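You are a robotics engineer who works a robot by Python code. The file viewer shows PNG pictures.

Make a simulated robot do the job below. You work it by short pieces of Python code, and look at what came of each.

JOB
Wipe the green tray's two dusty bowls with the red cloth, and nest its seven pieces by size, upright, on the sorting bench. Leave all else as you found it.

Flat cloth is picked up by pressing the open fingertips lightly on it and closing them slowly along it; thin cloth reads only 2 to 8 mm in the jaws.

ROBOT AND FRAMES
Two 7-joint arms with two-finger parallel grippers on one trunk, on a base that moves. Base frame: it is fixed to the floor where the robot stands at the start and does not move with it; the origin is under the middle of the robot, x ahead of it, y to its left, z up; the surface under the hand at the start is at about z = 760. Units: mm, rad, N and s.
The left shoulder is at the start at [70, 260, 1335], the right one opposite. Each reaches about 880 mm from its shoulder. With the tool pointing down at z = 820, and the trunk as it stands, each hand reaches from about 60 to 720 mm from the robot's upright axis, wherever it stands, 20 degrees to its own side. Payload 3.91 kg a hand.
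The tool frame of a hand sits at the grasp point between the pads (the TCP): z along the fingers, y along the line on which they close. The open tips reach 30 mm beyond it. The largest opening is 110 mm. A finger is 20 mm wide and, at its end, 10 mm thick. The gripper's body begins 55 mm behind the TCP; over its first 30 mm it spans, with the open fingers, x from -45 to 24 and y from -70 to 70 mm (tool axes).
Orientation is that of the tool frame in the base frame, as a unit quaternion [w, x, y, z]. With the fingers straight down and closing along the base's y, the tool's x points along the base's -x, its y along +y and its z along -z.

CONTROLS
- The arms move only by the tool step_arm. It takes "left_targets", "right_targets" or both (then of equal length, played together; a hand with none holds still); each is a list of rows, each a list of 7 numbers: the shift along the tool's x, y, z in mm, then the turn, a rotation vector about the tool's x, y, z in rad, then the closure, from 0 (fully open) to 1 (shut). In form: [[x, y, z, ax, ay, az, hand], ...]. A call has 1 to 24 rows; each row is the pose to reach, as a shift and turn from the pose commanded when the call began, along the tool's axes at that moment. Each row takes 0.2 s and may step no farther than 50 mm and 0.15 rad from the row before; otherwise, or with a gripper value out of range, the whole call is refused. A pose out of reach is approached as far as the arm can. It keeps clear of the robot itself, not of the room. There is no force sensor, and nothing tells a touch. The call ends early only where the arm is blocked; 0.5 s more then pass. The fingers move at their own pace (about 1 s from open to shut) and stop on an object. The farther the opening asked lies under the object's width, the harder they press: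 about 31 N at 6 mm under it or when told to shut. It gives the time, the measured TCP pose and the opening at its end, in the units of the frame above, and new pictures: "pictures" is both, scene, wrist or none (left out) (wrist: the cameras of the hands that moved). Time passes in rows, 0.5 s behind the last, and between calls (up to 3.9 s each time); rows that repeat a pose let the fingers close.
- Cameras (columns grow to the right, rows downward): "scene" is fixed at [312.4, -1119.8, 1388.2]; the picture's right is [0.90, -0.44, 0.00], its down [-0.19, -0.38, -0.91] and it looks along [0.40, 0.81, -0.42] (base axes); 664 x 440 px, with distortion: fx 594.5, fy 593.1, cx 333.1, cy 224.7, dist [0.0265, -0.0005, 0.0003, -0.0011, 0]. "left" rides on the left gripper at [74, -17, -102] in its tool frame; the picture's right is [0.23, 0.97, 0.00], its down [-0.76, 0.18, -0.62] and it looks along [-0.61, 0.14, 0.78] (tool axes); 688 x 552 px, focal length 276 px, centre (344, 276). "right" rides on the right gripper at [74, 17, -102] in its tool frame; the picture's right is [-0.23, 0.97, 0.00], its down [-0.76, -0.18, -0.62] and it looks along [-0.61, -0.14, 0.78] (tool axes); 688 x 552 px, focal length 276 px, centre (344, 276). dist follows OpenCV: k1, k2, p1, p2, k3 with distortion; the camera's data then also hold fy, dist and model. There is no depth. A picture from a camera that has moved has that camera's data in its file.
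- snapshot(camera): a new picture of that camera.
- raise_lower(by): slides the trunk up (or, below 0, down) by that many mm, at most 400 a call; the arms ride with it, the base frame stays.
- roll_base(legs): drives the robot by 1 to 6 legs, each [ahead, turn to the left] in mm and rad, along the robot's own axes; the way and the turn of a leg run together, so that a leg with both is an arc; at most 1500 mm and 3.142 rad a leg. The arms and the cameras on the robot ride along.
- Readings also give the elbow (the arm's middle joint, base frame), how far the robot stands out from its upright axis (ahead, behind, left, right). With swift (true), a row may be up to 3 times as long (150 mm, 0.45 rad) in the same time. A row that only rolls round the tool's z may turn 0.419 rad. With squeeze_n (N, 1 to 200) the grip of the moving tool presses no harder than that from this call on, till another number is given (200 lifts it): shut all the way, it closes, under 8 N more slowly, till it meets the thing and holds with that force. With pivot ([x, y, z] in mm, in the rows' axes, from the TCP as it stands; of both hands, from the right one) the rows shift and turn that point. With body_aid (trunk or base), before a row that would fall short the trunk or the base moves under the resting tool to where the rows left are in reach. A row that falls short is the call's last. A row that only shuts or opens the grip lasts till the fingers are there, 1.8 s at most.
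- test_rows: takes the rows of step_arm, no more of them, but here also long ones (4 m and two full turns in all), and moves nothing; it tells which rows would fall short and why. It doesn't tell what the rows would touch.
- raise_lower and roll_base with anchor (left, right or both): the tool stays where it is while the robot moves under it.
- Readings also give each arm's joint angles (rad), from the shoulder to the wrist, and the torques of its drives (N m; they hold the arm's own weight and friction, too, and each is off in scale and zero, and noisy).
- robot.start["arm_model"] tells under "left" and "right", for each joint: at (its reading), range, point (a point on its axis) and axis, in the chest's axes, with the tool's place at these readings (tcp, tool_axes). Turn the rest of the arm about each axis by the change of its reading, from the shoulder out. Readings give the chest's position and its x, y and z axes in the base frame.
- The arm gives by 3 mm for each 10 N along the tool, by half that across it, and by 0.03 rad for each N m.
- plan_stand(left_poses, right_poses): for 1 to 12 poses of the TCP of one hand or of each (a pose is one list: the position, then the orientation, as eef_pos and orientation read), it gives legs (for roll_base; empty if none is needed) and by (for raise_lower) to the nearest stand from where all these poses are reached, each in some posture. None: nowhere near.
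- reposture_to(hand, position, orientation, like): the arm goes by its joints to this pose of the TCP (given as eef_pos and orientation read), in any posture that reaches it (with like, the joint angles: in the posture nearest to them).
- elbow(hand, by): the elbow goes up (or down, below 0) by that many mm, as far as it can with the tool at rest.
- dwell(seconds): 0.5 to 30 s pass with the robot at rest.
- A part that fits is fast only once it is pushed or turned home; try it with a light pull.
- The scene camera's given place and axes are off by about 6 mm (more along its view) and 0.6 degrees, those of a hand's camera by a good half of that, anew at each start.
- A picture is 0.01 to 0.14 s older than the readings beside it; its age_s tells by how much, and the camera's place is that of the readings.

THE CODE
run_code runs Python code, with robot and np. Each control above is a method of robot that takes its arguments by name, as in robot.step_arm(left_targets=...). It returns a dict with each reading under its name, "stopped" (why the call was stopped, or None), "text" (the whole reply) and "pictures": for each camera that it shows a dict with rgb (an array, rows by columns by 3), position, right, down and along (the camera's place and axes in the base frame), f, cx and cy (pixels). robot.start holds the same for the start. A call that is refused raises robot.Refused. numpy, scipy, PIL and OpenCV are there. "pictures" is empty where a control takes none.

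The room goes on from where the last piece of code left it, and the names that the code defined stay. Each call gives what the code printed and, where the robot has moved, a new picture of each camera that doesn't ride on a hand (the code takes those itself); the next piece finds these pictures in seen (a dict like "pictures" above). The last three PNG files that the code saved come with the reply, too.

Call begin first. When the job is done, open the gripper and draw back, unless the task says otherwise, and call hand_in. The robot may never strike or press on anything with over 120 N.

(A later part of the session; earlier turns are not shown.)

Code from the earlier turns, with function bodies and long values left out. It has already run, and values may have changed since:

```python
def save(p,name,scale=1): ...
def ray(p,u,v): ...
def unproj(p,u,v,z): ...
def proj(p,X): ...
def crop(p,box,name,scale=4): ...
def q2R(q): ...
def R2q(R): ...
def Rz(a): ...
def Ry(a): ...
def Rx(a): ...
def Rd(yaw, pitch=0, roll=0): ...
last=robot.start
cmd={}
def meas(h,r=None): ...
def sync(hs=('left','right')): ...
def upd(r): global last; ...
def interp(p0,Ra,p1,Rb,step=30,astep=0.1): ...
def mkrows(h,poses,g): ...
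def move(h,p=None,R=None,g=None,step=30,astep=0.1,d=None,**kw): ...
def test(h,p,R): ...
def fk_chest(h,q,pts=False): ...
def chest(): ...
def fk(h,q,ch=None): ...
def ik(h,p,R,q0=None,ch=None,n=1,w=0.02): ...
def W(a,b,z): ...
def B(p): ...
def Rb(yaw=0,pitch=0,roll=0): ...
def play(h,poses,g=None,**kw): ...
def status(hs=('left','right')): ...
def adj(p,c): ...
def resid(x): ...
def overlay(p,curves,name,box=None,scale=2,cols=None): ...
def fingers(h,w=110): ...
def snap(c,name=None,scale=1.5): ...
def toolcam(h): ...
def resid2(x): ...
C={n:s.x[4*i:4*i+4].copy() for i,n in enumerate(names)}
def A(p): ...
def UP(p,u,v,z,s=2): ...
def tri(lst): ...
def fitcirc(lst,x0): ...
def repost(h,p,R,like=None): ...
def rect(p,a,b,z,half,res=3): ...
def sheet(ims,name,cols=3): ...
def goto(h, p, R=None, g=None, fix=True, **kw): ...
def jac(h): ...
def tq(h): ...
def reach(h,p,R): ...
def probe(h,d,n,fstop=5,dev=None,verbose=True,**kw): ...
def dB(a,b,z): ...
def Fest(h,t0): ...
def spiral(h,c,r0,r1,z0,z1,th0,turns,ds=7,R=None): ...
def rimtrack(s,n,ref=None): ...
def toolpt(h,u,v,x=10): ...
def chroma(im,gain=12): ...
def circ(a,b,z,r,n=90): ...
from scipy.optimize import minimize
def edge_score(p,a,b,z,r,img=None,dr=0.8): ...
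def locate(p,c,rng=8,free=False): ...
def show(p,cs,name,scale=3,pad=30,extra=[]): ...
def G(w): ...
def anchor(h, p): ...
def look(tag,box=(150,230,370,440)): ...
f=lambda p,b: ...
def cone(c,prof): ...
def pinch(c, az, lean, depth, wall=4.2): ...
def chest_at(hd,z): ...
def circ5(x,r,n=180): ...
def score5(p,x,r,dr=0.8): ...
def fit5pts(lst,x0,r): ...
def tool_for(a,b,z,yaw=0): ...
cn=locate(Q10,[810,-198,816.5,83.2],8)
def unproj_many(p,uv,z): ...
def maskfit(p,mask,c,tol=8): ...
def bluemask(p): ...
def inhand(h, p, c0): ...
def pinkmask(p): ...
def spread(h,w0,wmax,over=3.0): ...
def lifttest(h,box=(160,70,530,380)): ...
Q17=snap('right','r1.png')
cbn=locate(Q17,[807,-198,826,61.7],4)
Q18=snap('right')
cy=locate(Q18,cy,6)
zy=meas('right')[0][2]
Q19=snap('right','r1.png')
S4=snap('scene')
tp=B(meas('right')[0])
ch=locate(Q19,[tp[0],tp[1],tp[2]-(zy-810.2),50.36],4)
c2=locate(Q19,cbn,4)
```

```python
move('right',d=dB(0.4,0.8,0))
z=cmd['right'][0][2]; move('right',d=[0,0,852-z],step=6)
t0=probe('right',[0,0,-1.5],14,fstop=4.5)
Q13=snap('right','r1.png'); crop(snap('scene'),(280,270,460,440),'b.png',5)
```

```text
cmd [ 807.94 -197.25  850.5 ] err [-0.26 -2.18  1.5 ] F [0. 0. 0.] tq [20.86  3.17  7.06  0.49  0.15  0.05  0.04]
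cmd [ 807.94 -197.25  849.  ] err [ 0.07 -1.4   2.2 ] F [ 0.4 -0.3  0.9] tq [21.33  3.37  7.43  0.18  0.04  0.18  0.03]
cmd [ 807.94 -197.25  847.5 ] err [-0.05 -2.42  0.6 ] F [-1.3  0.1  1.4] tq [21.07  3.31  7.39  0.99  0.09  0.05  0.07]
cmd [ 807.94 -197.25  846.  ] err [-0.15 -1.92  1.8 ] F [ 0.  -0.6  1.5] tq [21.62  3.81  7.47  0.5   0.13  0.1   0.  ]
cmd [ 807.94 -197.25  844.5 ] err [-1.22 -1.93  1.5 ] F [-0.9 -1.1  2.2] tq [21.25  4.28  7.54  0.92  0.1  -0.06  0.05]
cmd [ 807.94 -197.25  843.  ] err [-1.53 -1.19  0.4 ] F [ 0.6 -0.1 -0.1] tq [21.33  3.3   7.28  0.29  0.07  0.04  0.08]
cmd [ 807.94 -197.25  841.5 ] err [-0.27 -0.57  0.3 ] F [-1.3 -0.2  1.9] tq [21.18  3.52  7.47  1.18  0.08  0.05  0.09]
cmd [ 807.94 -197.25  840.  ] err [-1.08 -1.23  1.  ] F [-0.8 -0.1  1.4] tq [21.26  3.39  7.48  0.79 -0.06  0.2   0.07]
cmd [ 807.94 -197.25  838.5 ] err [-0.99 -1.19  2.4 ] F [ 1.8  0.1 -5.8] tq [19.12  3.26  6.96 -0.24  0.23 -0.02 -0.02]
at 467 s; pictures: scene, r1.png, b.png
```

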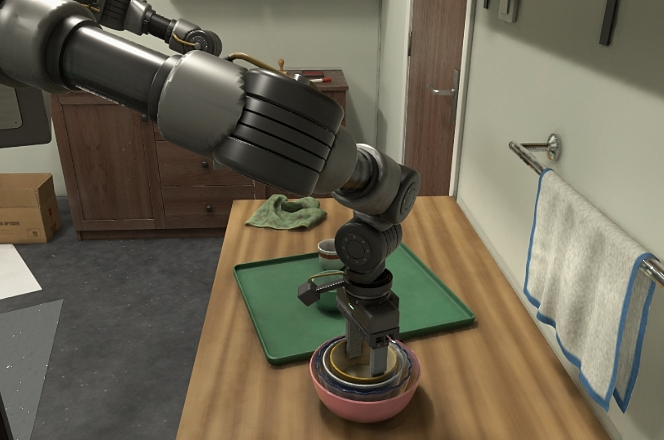

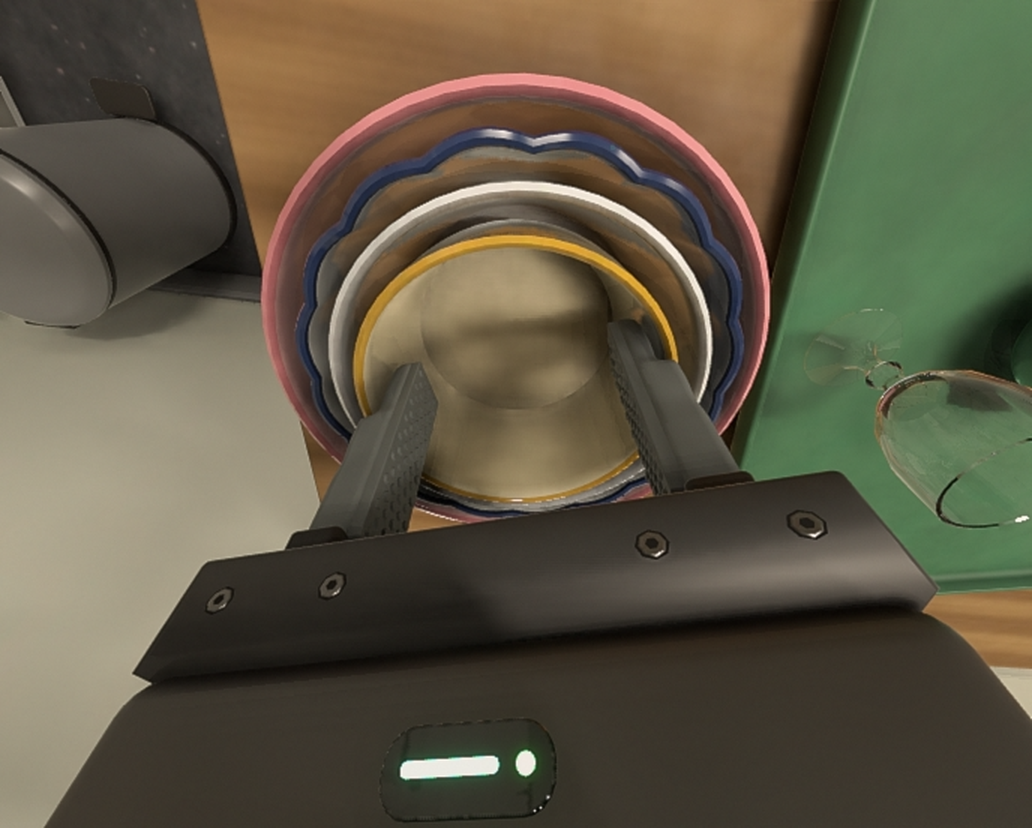

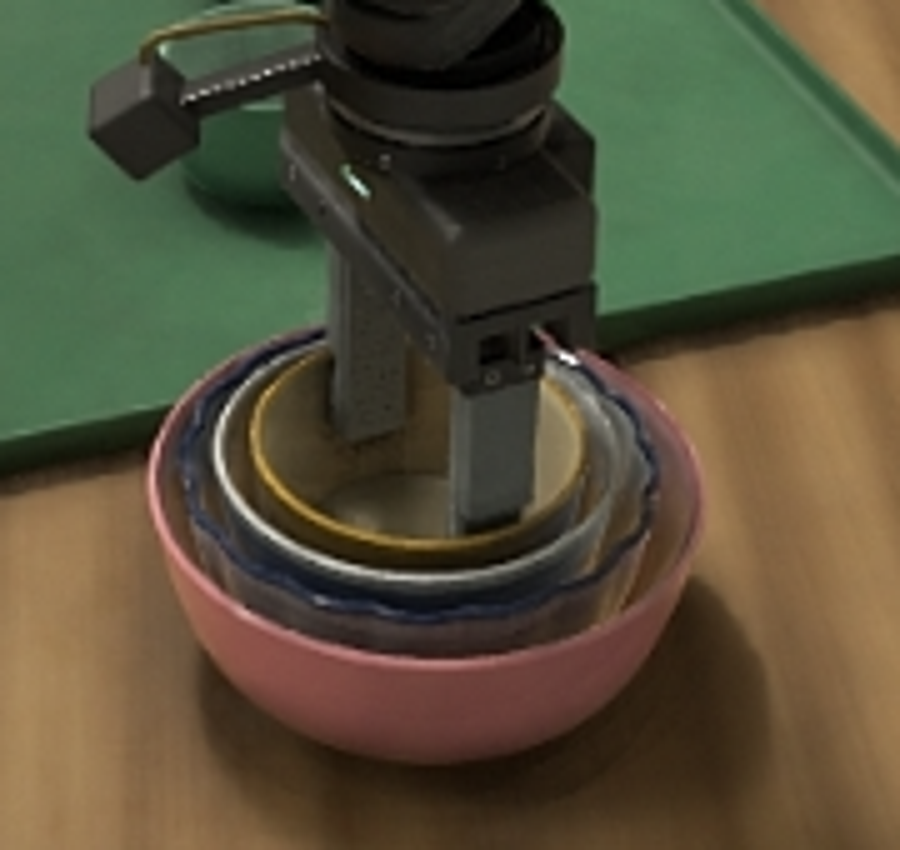

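```python
move('right',d=[0,0,1.5]); play('right',[cmd['right']]*2,[G(60),G(30)])
move('right',d=[0,0,45],step=10); move('right',W(808,-198,920),step=15)
Q20=snap('right'); cyn=locate(Q20,[807.5,-198,831.5,50.36],4); print(cyn); show(Q20,[cyn],'a.png',4,pad=70)
p=W(779,58,920); assert reach('right',p,Rb(30)); move('right',p,Rb(30),step=20)
move('right',W(785,62,890),step=10); status(['right'])
Q21=snap('right','r1.png'); cg=locate(Q21,C['green'],5); print(cg); show(Q21,[cg],'b.png',5)
```

```text
[ 807.17 -200.63  831.5    50.36]
right B [783.78  61.51 891.7 ] err [-1.22 -0.49  1.7 ] rerr [-0.21 -0.1   0.1 ] w 30.4 q [ 1.34  0.21 -1.81  1.2  -1.23 -0.11  2.39] elb [ 719. -147. 1238.]
[779.77  58.33 813.09  40.12]
at 475 s; pictures: scene, a.png, r1.png, b.png
```

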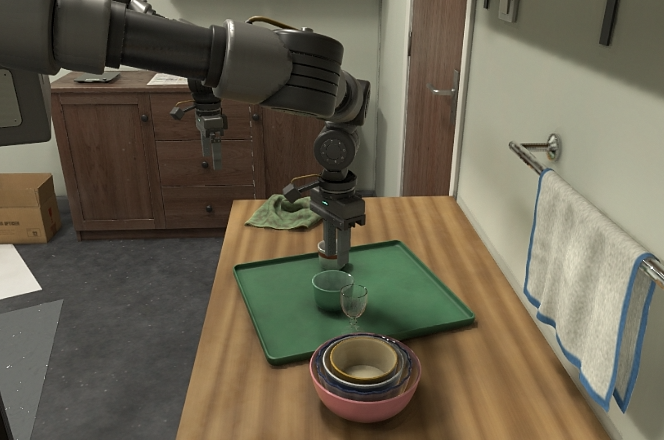

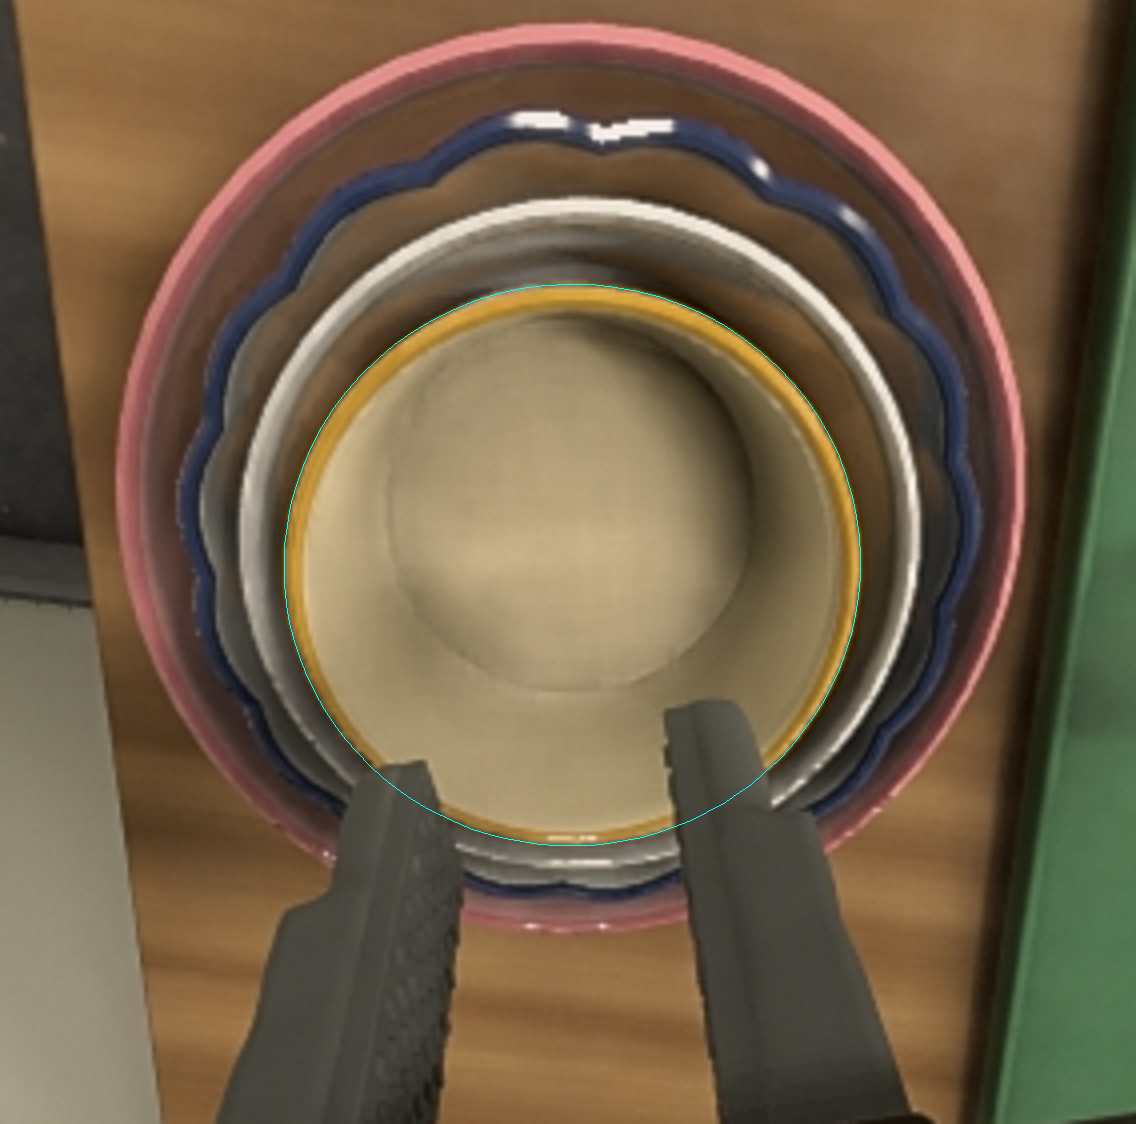

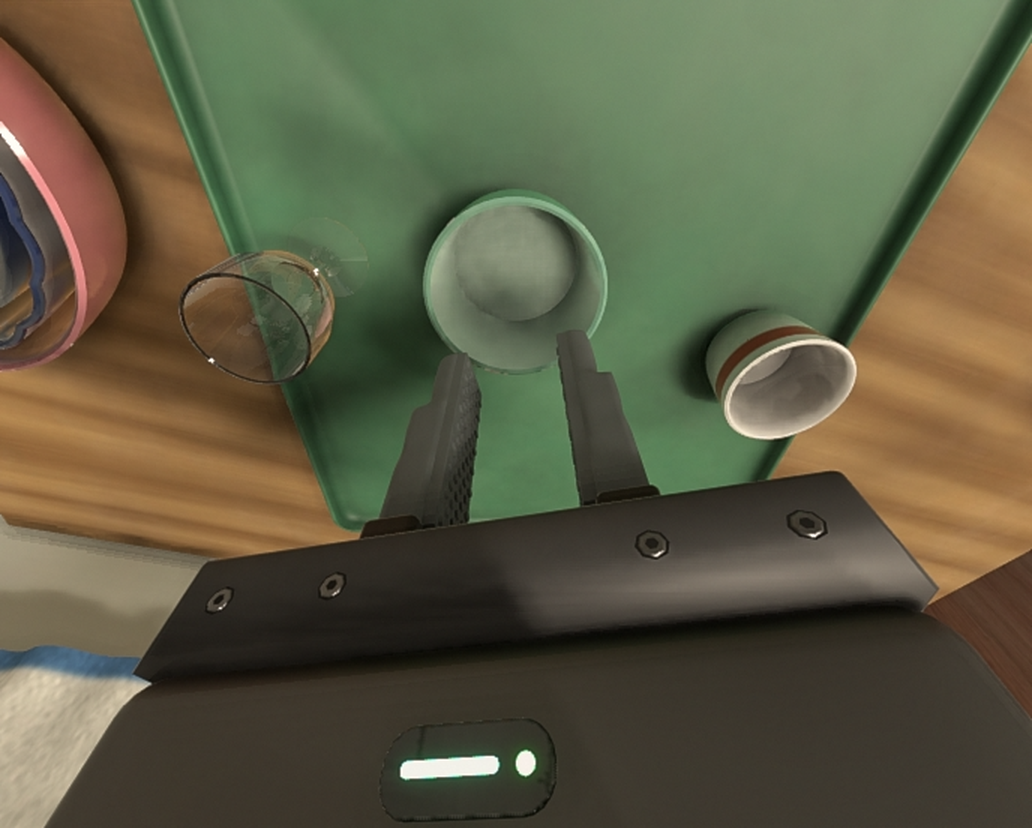

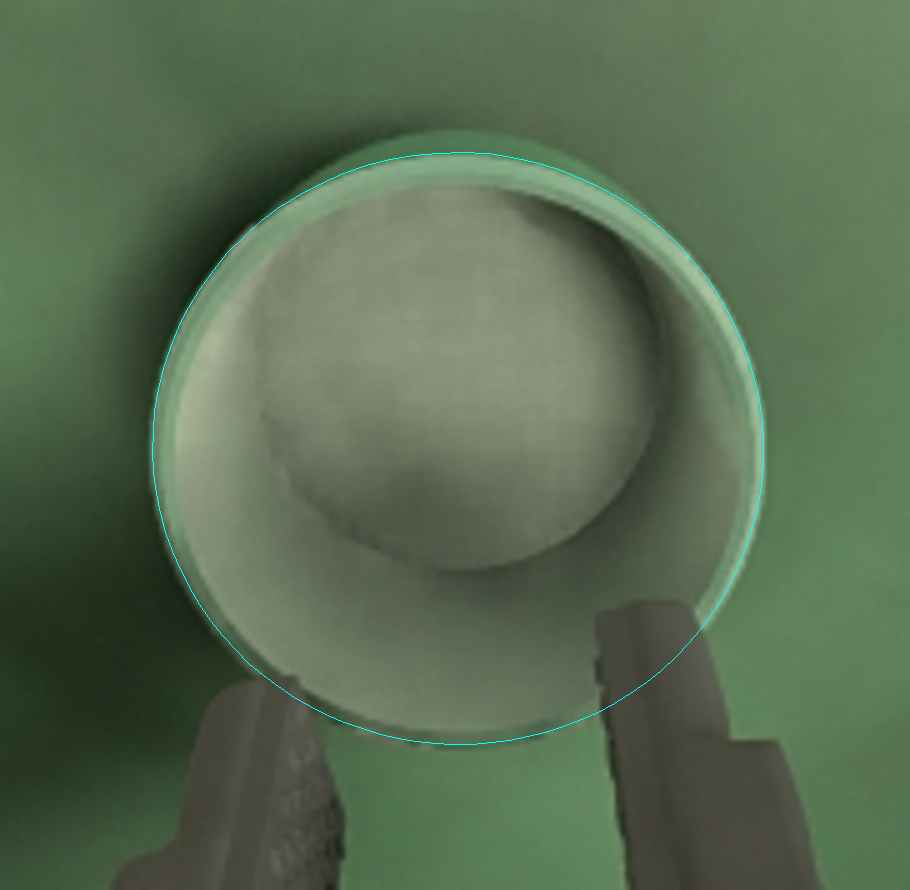

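```python
anchor('right',Q21)
move('right',W(cg[0],cg[1],860),step=10); move('right',W(cg[0],cg[1],822),step=8); status(['right'])
zg=meas('right')[0][2]
assert spread('right',39,58)
lifttest('right'); crop(snap('scene'),(260,220,420,340),'b.png',5)
```

```text
anchor [784.82  61.24 892.01] cmd was [785.  62. 890.]
right B [779.91  58.3  823.5 ] err [ 0.13 -0.03  1.5 ] rerr [-0.16 -0.2   0.1 ] w 30.4 q [ 1.23  0.16 -1.85  1.04 -1.12 -0.14  2.28] elb [ 703. -139. 1196.]
  spread 39 39.2
  spread 42.5 42.5
  spread 46.0 45.3
  spread 49.5 46.5
  spread 53.0 47.9
right B [781.03  58.98 830.6 ] err [1.26 0.65 0.6 ] rerr [-0.15  0.31  0.1 ] w 47.9 q [ 1.24  0.17 -1.84  1.05 -1.14 -0.13  2.29] elb [ 704. -139. 1198.]
[-0.4 -0.7  3.5]
47.9
at 488 s; pictures: scene, a.png, b.png
```

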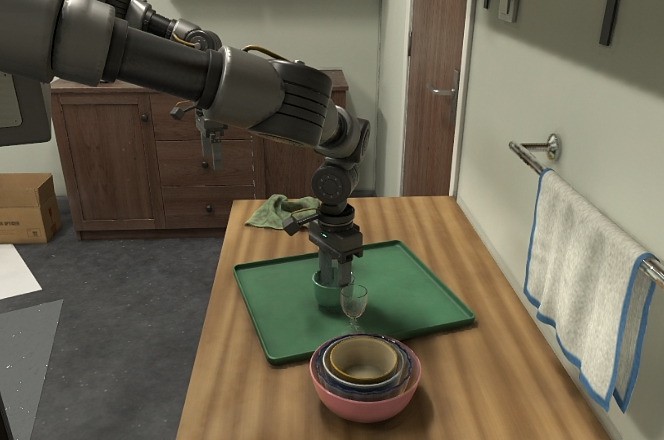

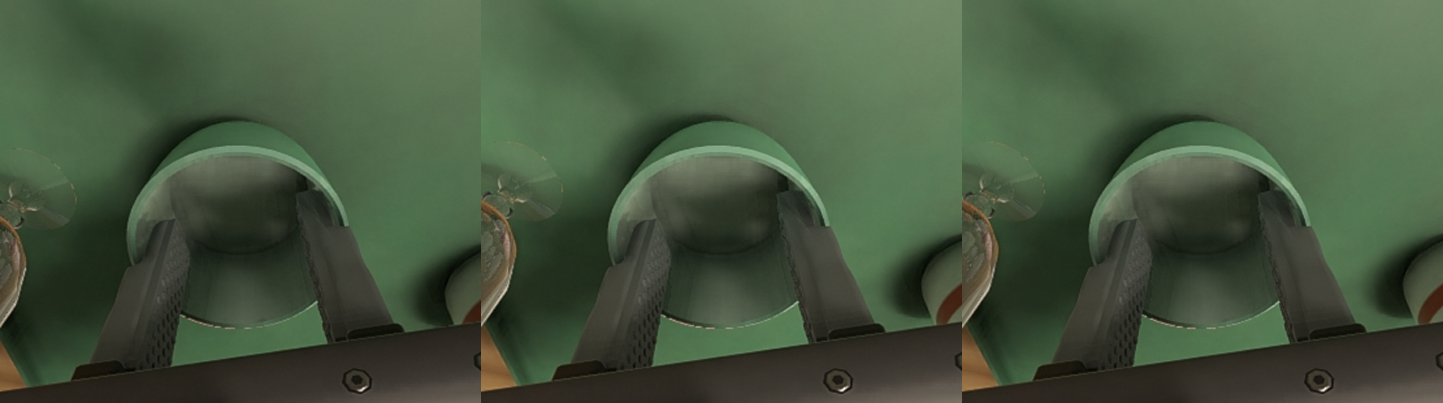

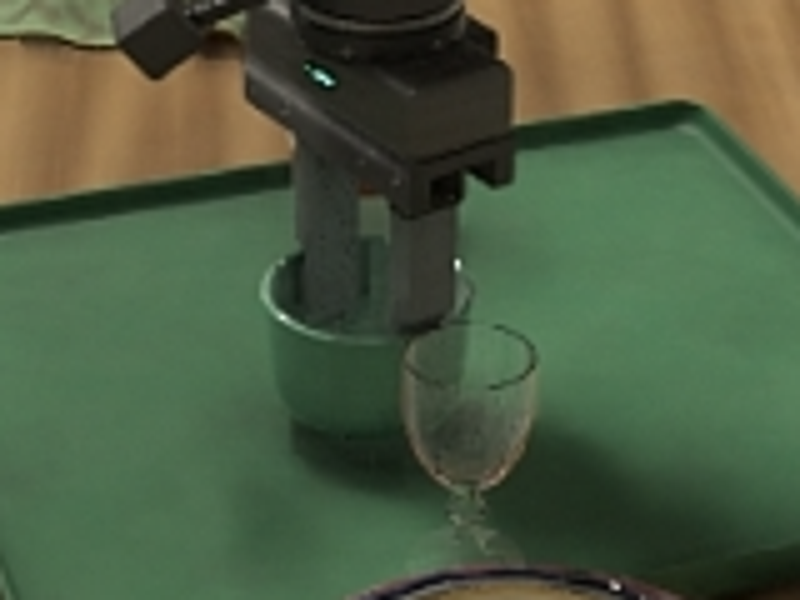

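```python
move('right',d=[0,0,85],step=10)
for p,R in [(W(715,-10,915),Rb(25)),(W(725,-120,915),Rb(20)),(W(cyn[0],cyn[1],912),Rb(20))]:
    assert reach('right',p,R); move('right',p,R,step=15)
move('right',W(cyn[0],cyn[1],898),step=7); status(['right'])
Q22=snap('right','r1.png'); S4=snap('scene')
tp=B(meas('right')[0]); ch=locate(Q22,[tp[0],tp[1],tp[2]-(zg-813.1),40.12],3); print('held',ch)
c2=locate(Q22,cyn,4); print('yellow',c2,cyn); show(Q22,[c2,ch],'a.png',4)
crop(S4,(280,270,460,440),'b.png',5)
```

```text
right B [ 807.94 -200.84  897.9 ] err [ 0.77 -0.22 -0.1 ] rerr [ 0.15 -0.07  0.01] w 47.9 q [ 1.37  0.84 -1.87  1.57 -1.12 -0.13  2.29] elb [ 699. -383. 1268.]
held [ 806.63 -202.11  887.5    40.12]
yellow [ 806.5  -199.89  831.5    50.36] [ 807.17 -200.63  831.5    50.36]
at 497 s; pictures: scene, r1.png, a.png, b.png
```

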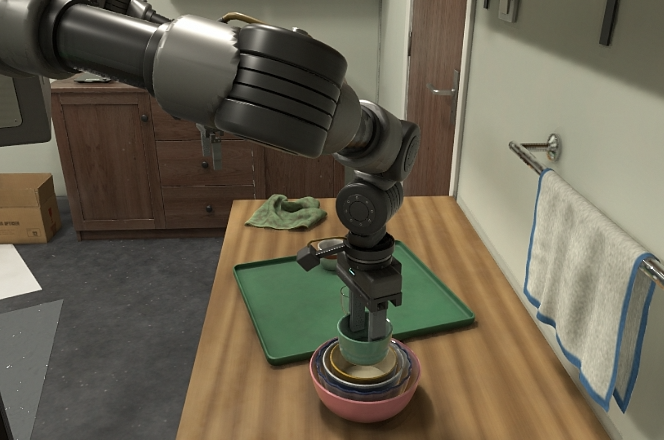

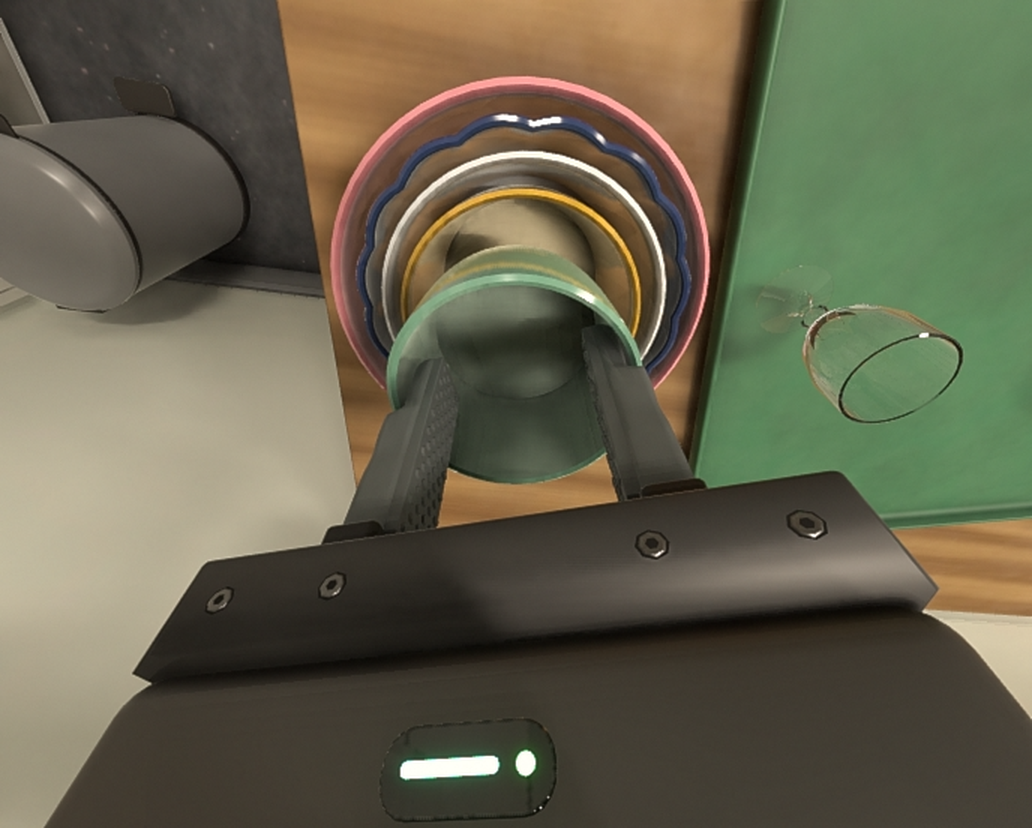

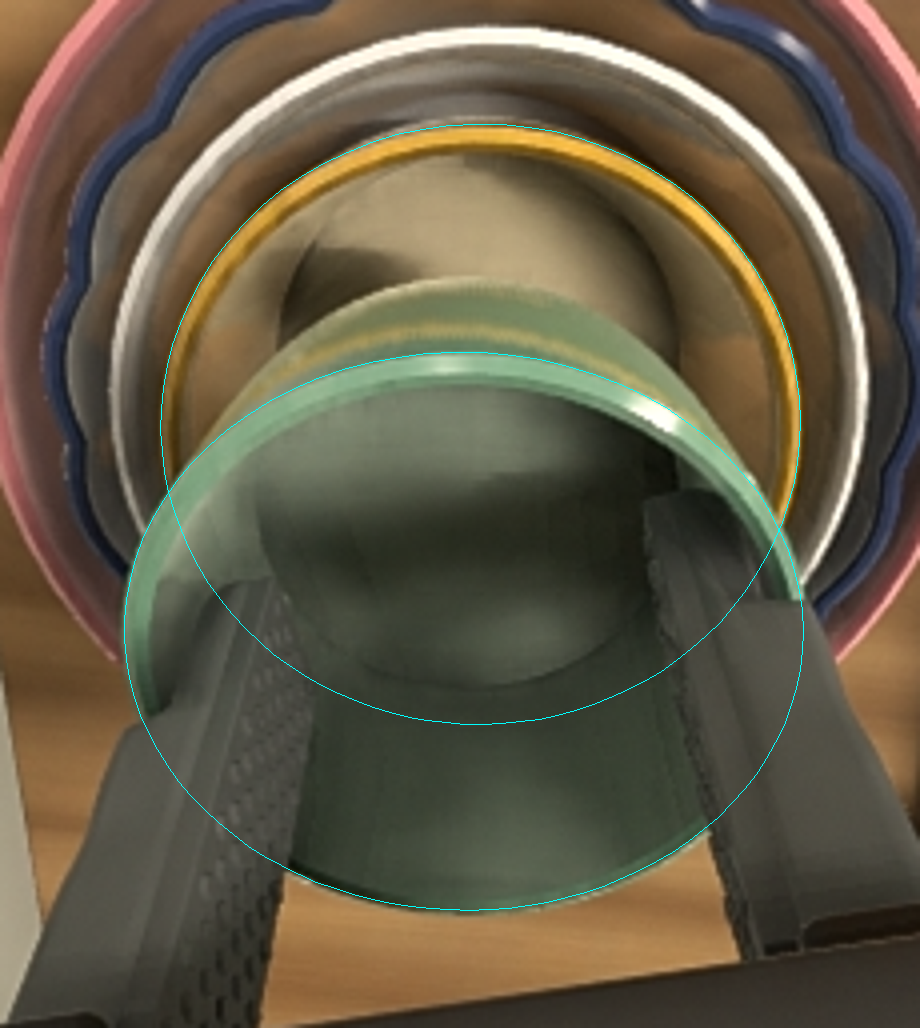

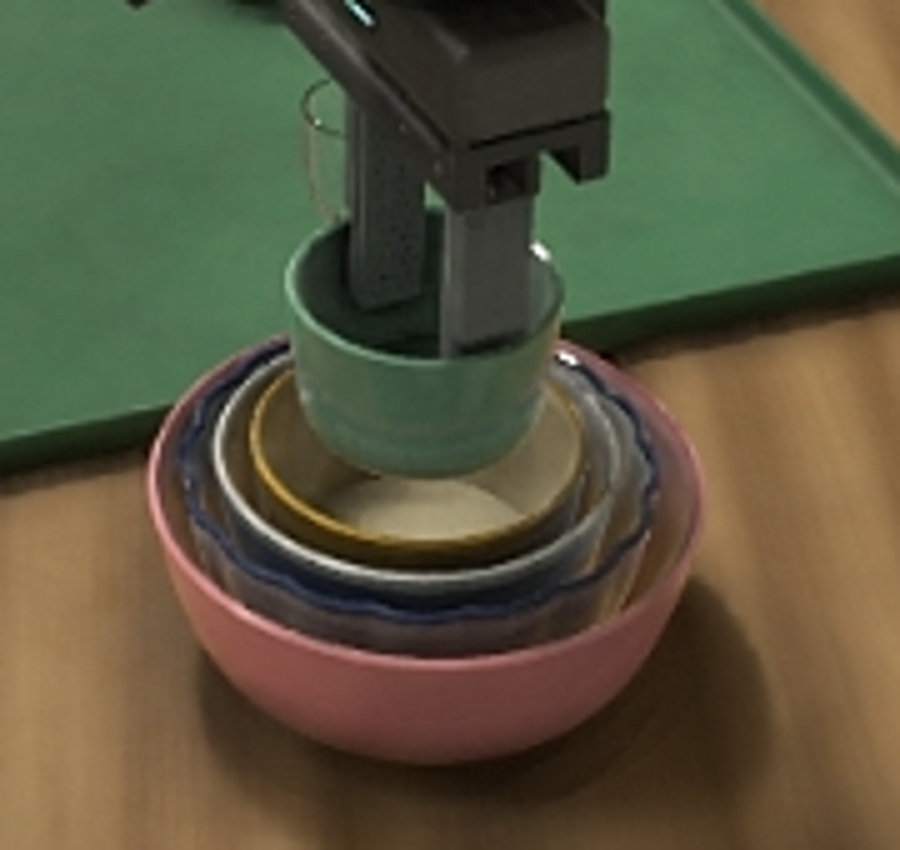

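```python
move('right',d=dB(0,2.2,0))
z=cmd['right'][0][2]; move('right',d=[0,0,864-z],step=6)
Q=snap('right'); tp=B(meas('right')[0]); ch=locate(Q,[tp[0],tp[1],tp[2]-(zg-813.1),40.12],3); c2=locate(Q,cyn,3); print(ch,c2); show(Q,[c2,ch],'a.png',4)
dd=np.clip(c2[:2]-ch[:2],-2,2); move('right',d=dB(dd[0],dd[1],-5))
t0=probe('right',[0,0,-1.5],14,fstop=4.5)
Q13=snap('right','r1.png'); crop(snap('scene'),(280,270,460,440),'b.png',5)
```

```text
[ 807.04 -200.13  853.6    40.12] [ 807.47 -199.    831.5    50.36]
cmd [ 807.6 -197.3  857.5] err [ 0.18 -0.8  -0.5 ] F [0. 0. 0.] tq [21.1   3.16  7.33  0.4   0.07  0.    0.01]
cmd [ 807.6 -197.3  856. ] err [ 1.13 -1.28 -0.1 ] F [ 0.7  0.1 -1. ] tq [21.01  3.04  7.29  0.07  0.06  0.05  0.02]
cmd [ 807.6 -197.3  854.5] err [-0.03 -0.56  0.8 ] F [-0.4 -0.3  0.3] tq [21.05  3.21  6.99  0.34  0.06  0.12 -0.08]
cmd [ 807.6 -197.3  853. ] err [-0.83 -0.46 -1.9 ] F [ 0.6  0.4 -0.8] tq [20.96  2.88  7.44 -0.03  0.03  0.21 -0.02]
cmd [ 807.6 -197.3  851.5] err [ 0.22 -0.89 -0.7 ] F [ 0.1 -0.3 -0.4] tq [21.07  3.2   6.57  0.18  0.12  0.1   0.  ]
cmd [ 807.6 -197.3  850. ] err [ 0.51 -0.02 -0.2 ] F [-0.8 -0.5  1. ] tq [21.28  3.33  6.65  0.49  0.06  0.21 -0.01]
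cmd [ 807.6 -197.3  848.5] err [ 0.1  -1.92 -0.5 ] F [-0.4 -0.1  1.9] tq [21.54  3.39  7.78  0.37  0.02  0.21  0.02]
cmd [ 807.6 -197.3  847. ] err [-0.06  0.83  1.2 ] F [-0.2 -0.  -0.9] tq [20.77  2.99  6.65  0.3   0.08  0.11  0.07]
cmd [ 807.6 -197.3  845.5] err [-0.35 -0.05  1.6 ] F [-0.7  0.4 -0.1] tq [20.9   2.72  6.95  0.56 -0.06  0.1   0.04]
cmd [ 807.6 -197.3  844. ] err [-0.35 -0.05  3.  ] F [ 0.1  0.6 -4.2] tq [19.28  2.72  6.69  0.24  0.1   0.05  0.07]
cmd [ 807.6 -197.3  842.5] err [-0.42  0.14  4.3 ] F [-2.2  0.6 -6.8] tq [16.89  2.9   6.01  1.01  0.28  0.56  0.08]
at 506 s; pictures: scene, a.png, r1.png, b.png
```

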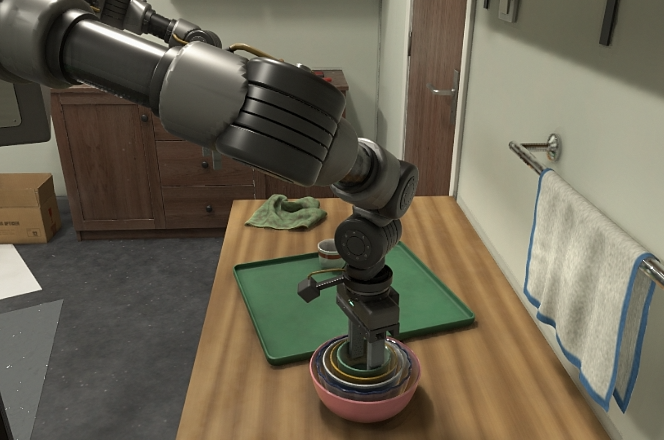

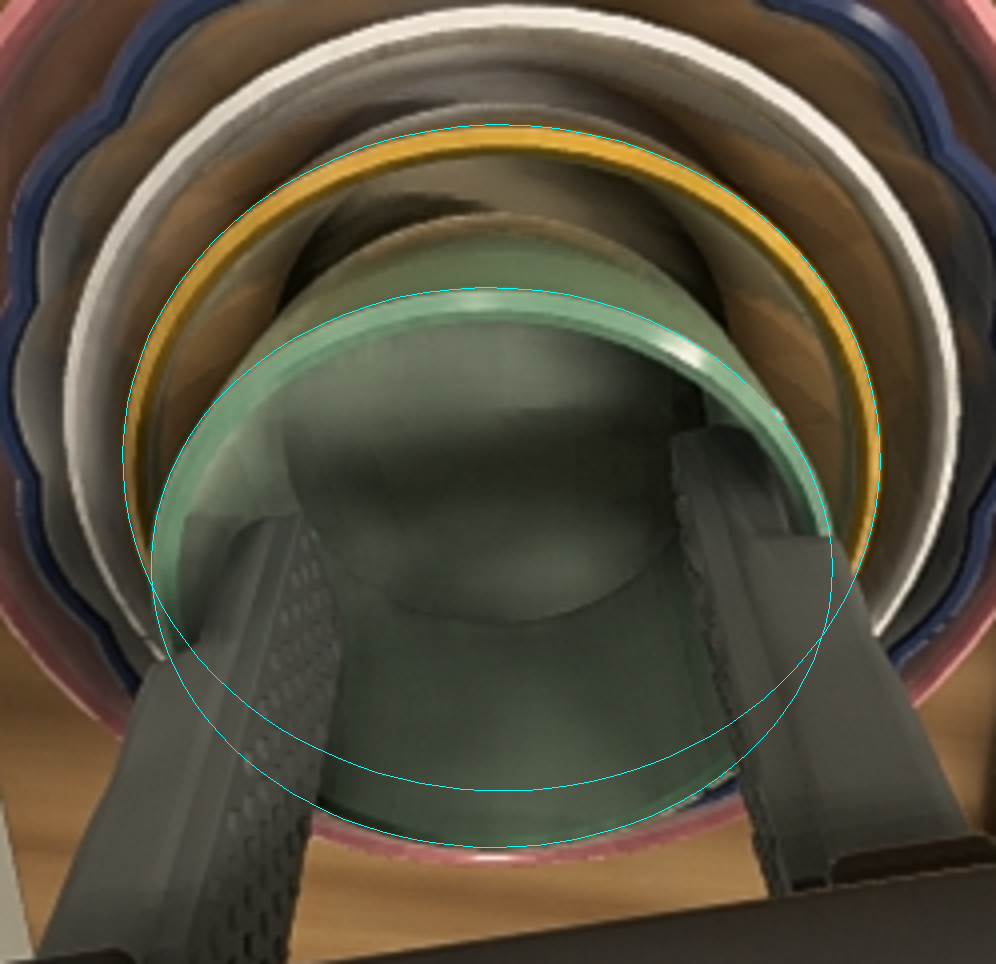

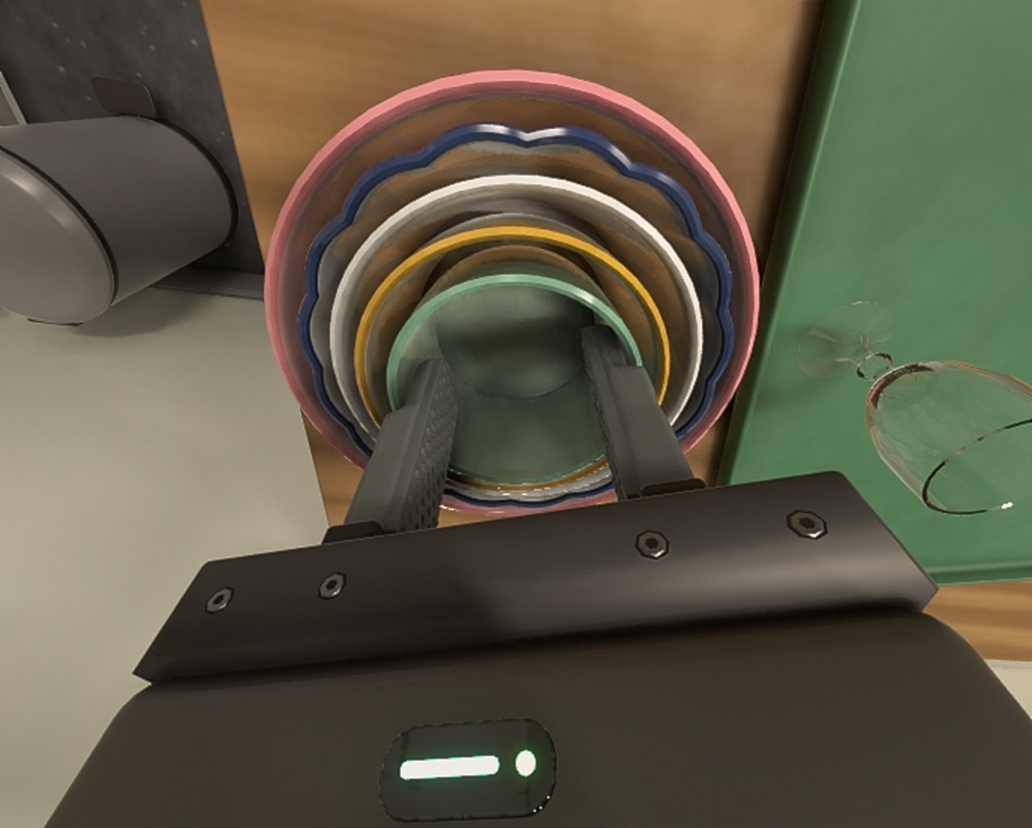

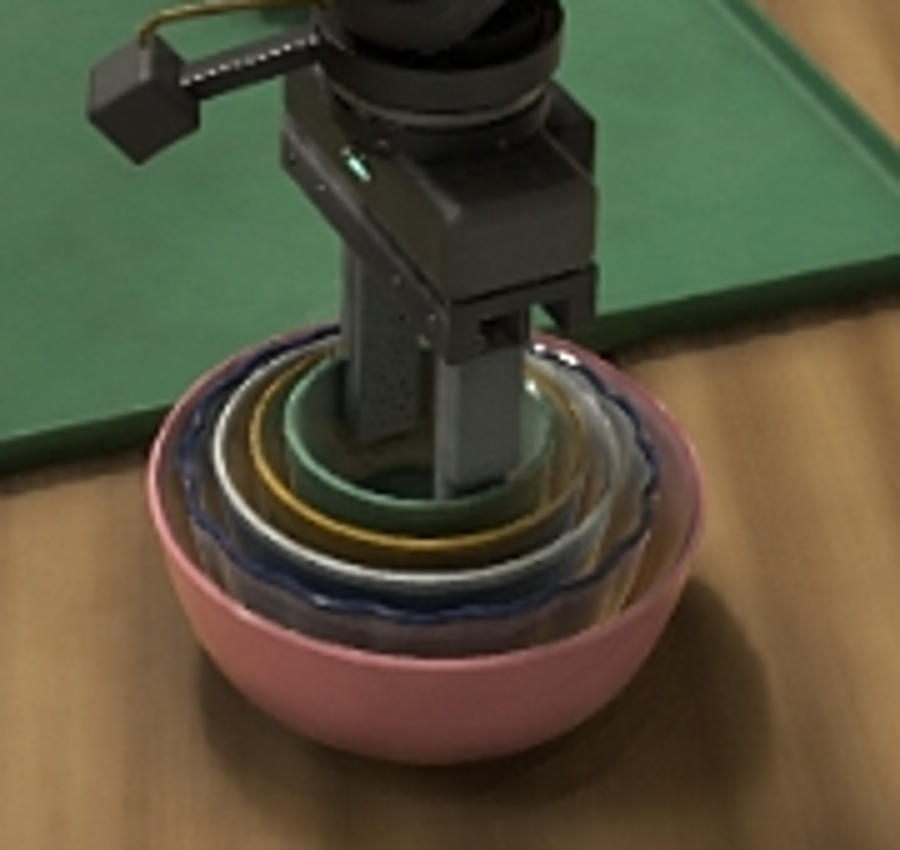

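```python
move('right',d=[0,0,4]); play('right',[cmd['right']]*2,[G(42),G(25)])
move('right',d=[0,0,42],step=10); move('right',W(812,-196,922),step=15)
Q23=snap('right'); cgn=locate(Q23,[807.5,-198.5,836.8,40.12],4); print(cgn); show(Q23,[cgn],'a.png',4,pad=80)
r=upd(robot.roll_base(legs=[[0,float(np.radians(17))]])); upd(robot.dwell(seconds=1)); sync(); status(); print(last['robot x, y, heading'])
p=W(792,215,920); assert reach('right',p,Rb(45)); move('right',p,Rb(45),g=G(16),step=20)
move('right',W(800,222,885),step=10); status(['right'])
Q24=snap('right','r1.png'); cc=locate(Q24,C['cup'],5); print(cc); show(Q24,[cc],'b.png',5)
```

```text
[ 811.81 -199.53  836.8    40.12]
left B [303.68 663.67 900.7 ] err [0. 0. 0.] rerr [0. 0. 0.] w 109.7 q [ 1.27  1.03 -1.71  1.53 -1.17 -0.13  2.06] elb [  95.  622. 1264.]
right B [842.69 -12.04 921.5 ] err [0. 0. 0.] rerr [0. 0. 0.] w 24.9 q [ 1.42  0.84 -1.85  1.6  -1.18 -0.12  2.31] elb [ 787. -220. 1278.]
[191.2, -79.2, 0.242]
right B [799.65 222.04 884.5 ] err [-0.35  0.04 -0.5 ] rerr [-0.06  0.1   0.03] w 16.1 q [ 1.35  0.19 -1.85  0.96 -1.18  0.01  2.22] elb [ 737.   13. 1242.]
[787.45 209.91 810.27  32.24]
at 516 s; pictures: scene, a.png, r1.png, b.png
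```

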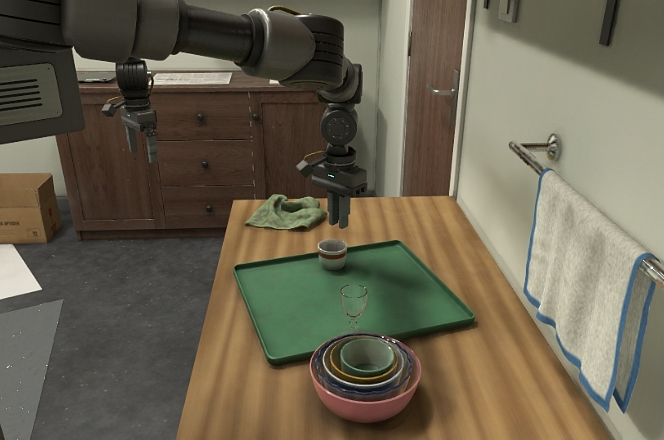

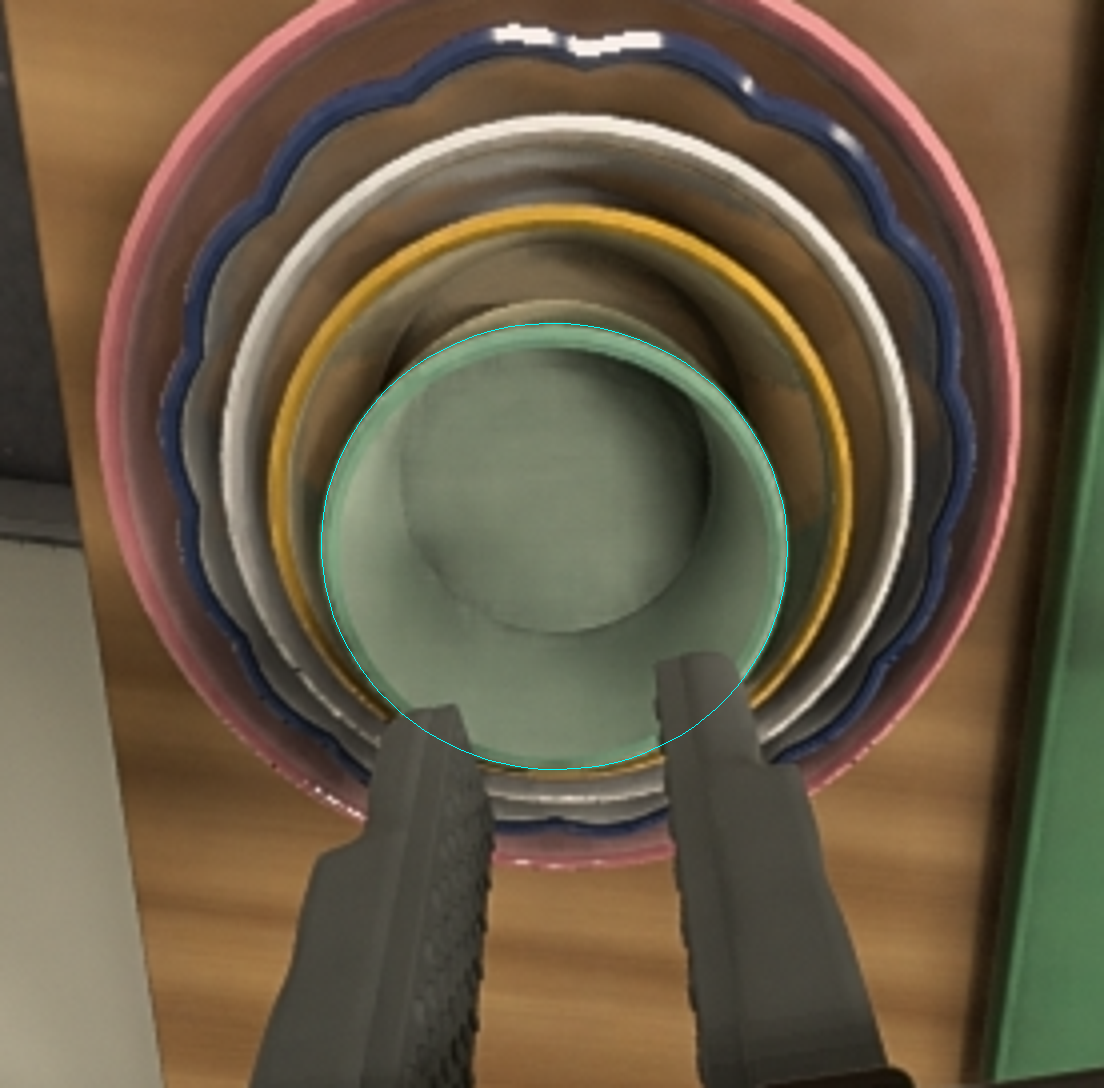

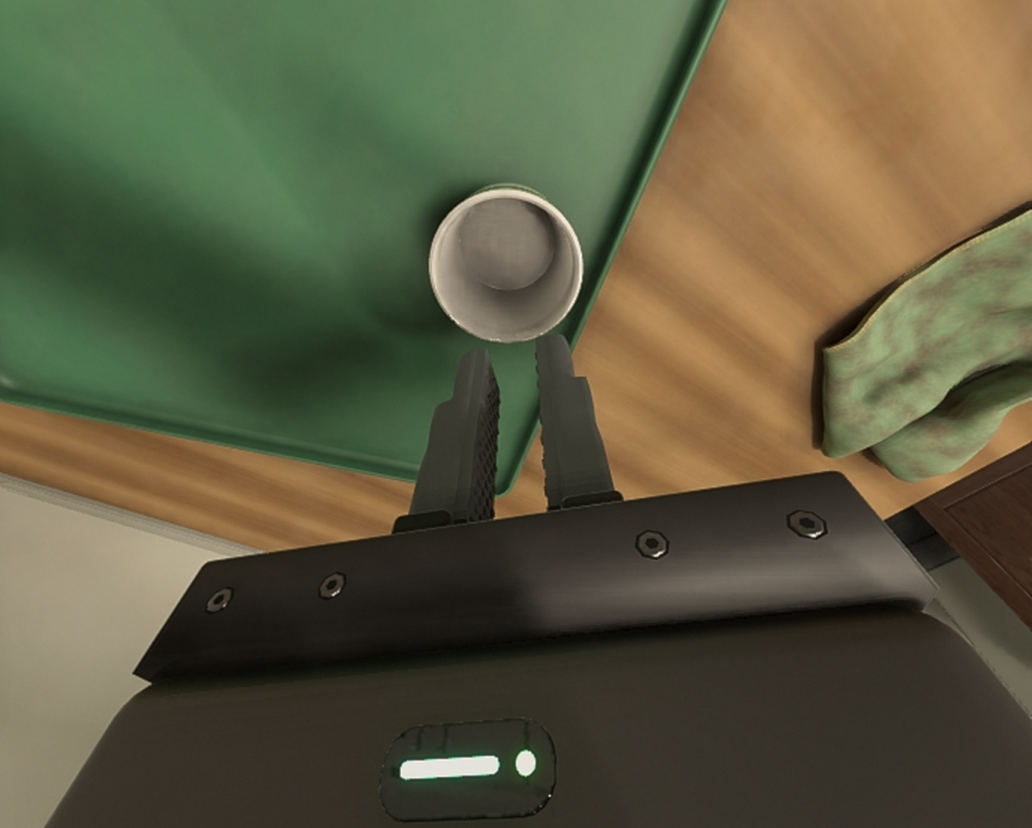

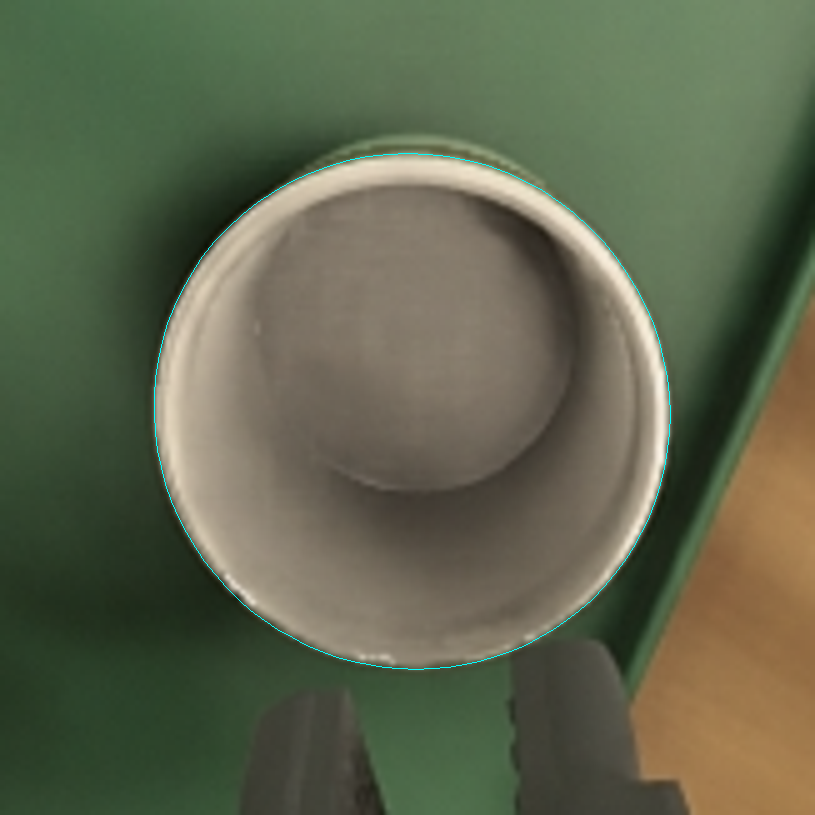

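```python
print(locate(Q23,cyn,3),locate(Q23,cbn,3),locate(Q23,cn,3))
S5=snap('scene')
def fit5(ps,x0,r):
    f=lambda x:-sum(score5(p,x,r) for p in ps)
    best=None
    for k in range(8):
        xs=np.array(x0,float)+np.random.randn(5)*(0.7 if k else 0)
        o=minimize(f,xs,method='Nelder-Mead',options=dict(initial_simplex=xs+np.vstack([np.zeros(5),np.eye(5)]),xatol=.05,fatol=1e-5))
        if best is None or o.fun<best.fun: best=o
    return best.x
xg=fit5([Q23,S5],[*cgn[:3],0,0],40.12); print('green',xg)
xy=fit5([Q23,S5],[*cyn[:3],0,0],50.36); print('yellow',xy)
im=overlay(A(S5),[circ5(xg,40.12),circ5(xy,50.36)],None,(300,320,430,430),8); im0=overlay(A(S5),[],None,(300,320,430,430),8)
sheet([np.array(im0),np.array(im)],'a.png',1)
show(Q23,[cgn,[cgn[0],cgn[1],793,32]],'b.png',5)
```

```text
[ 807.12 -199.12  831.5    50.36] [ 807.75 -197.93  826.     61.7 ] [ 809.35 -199.26  816.5    83.2 ]
green [ 811.97 -199.8   836.13    4.04    0.21]
yellow [ 807.   -199.2   832.81    0.11    0.92]
at 516 s; pictures: a.png, b.png
```

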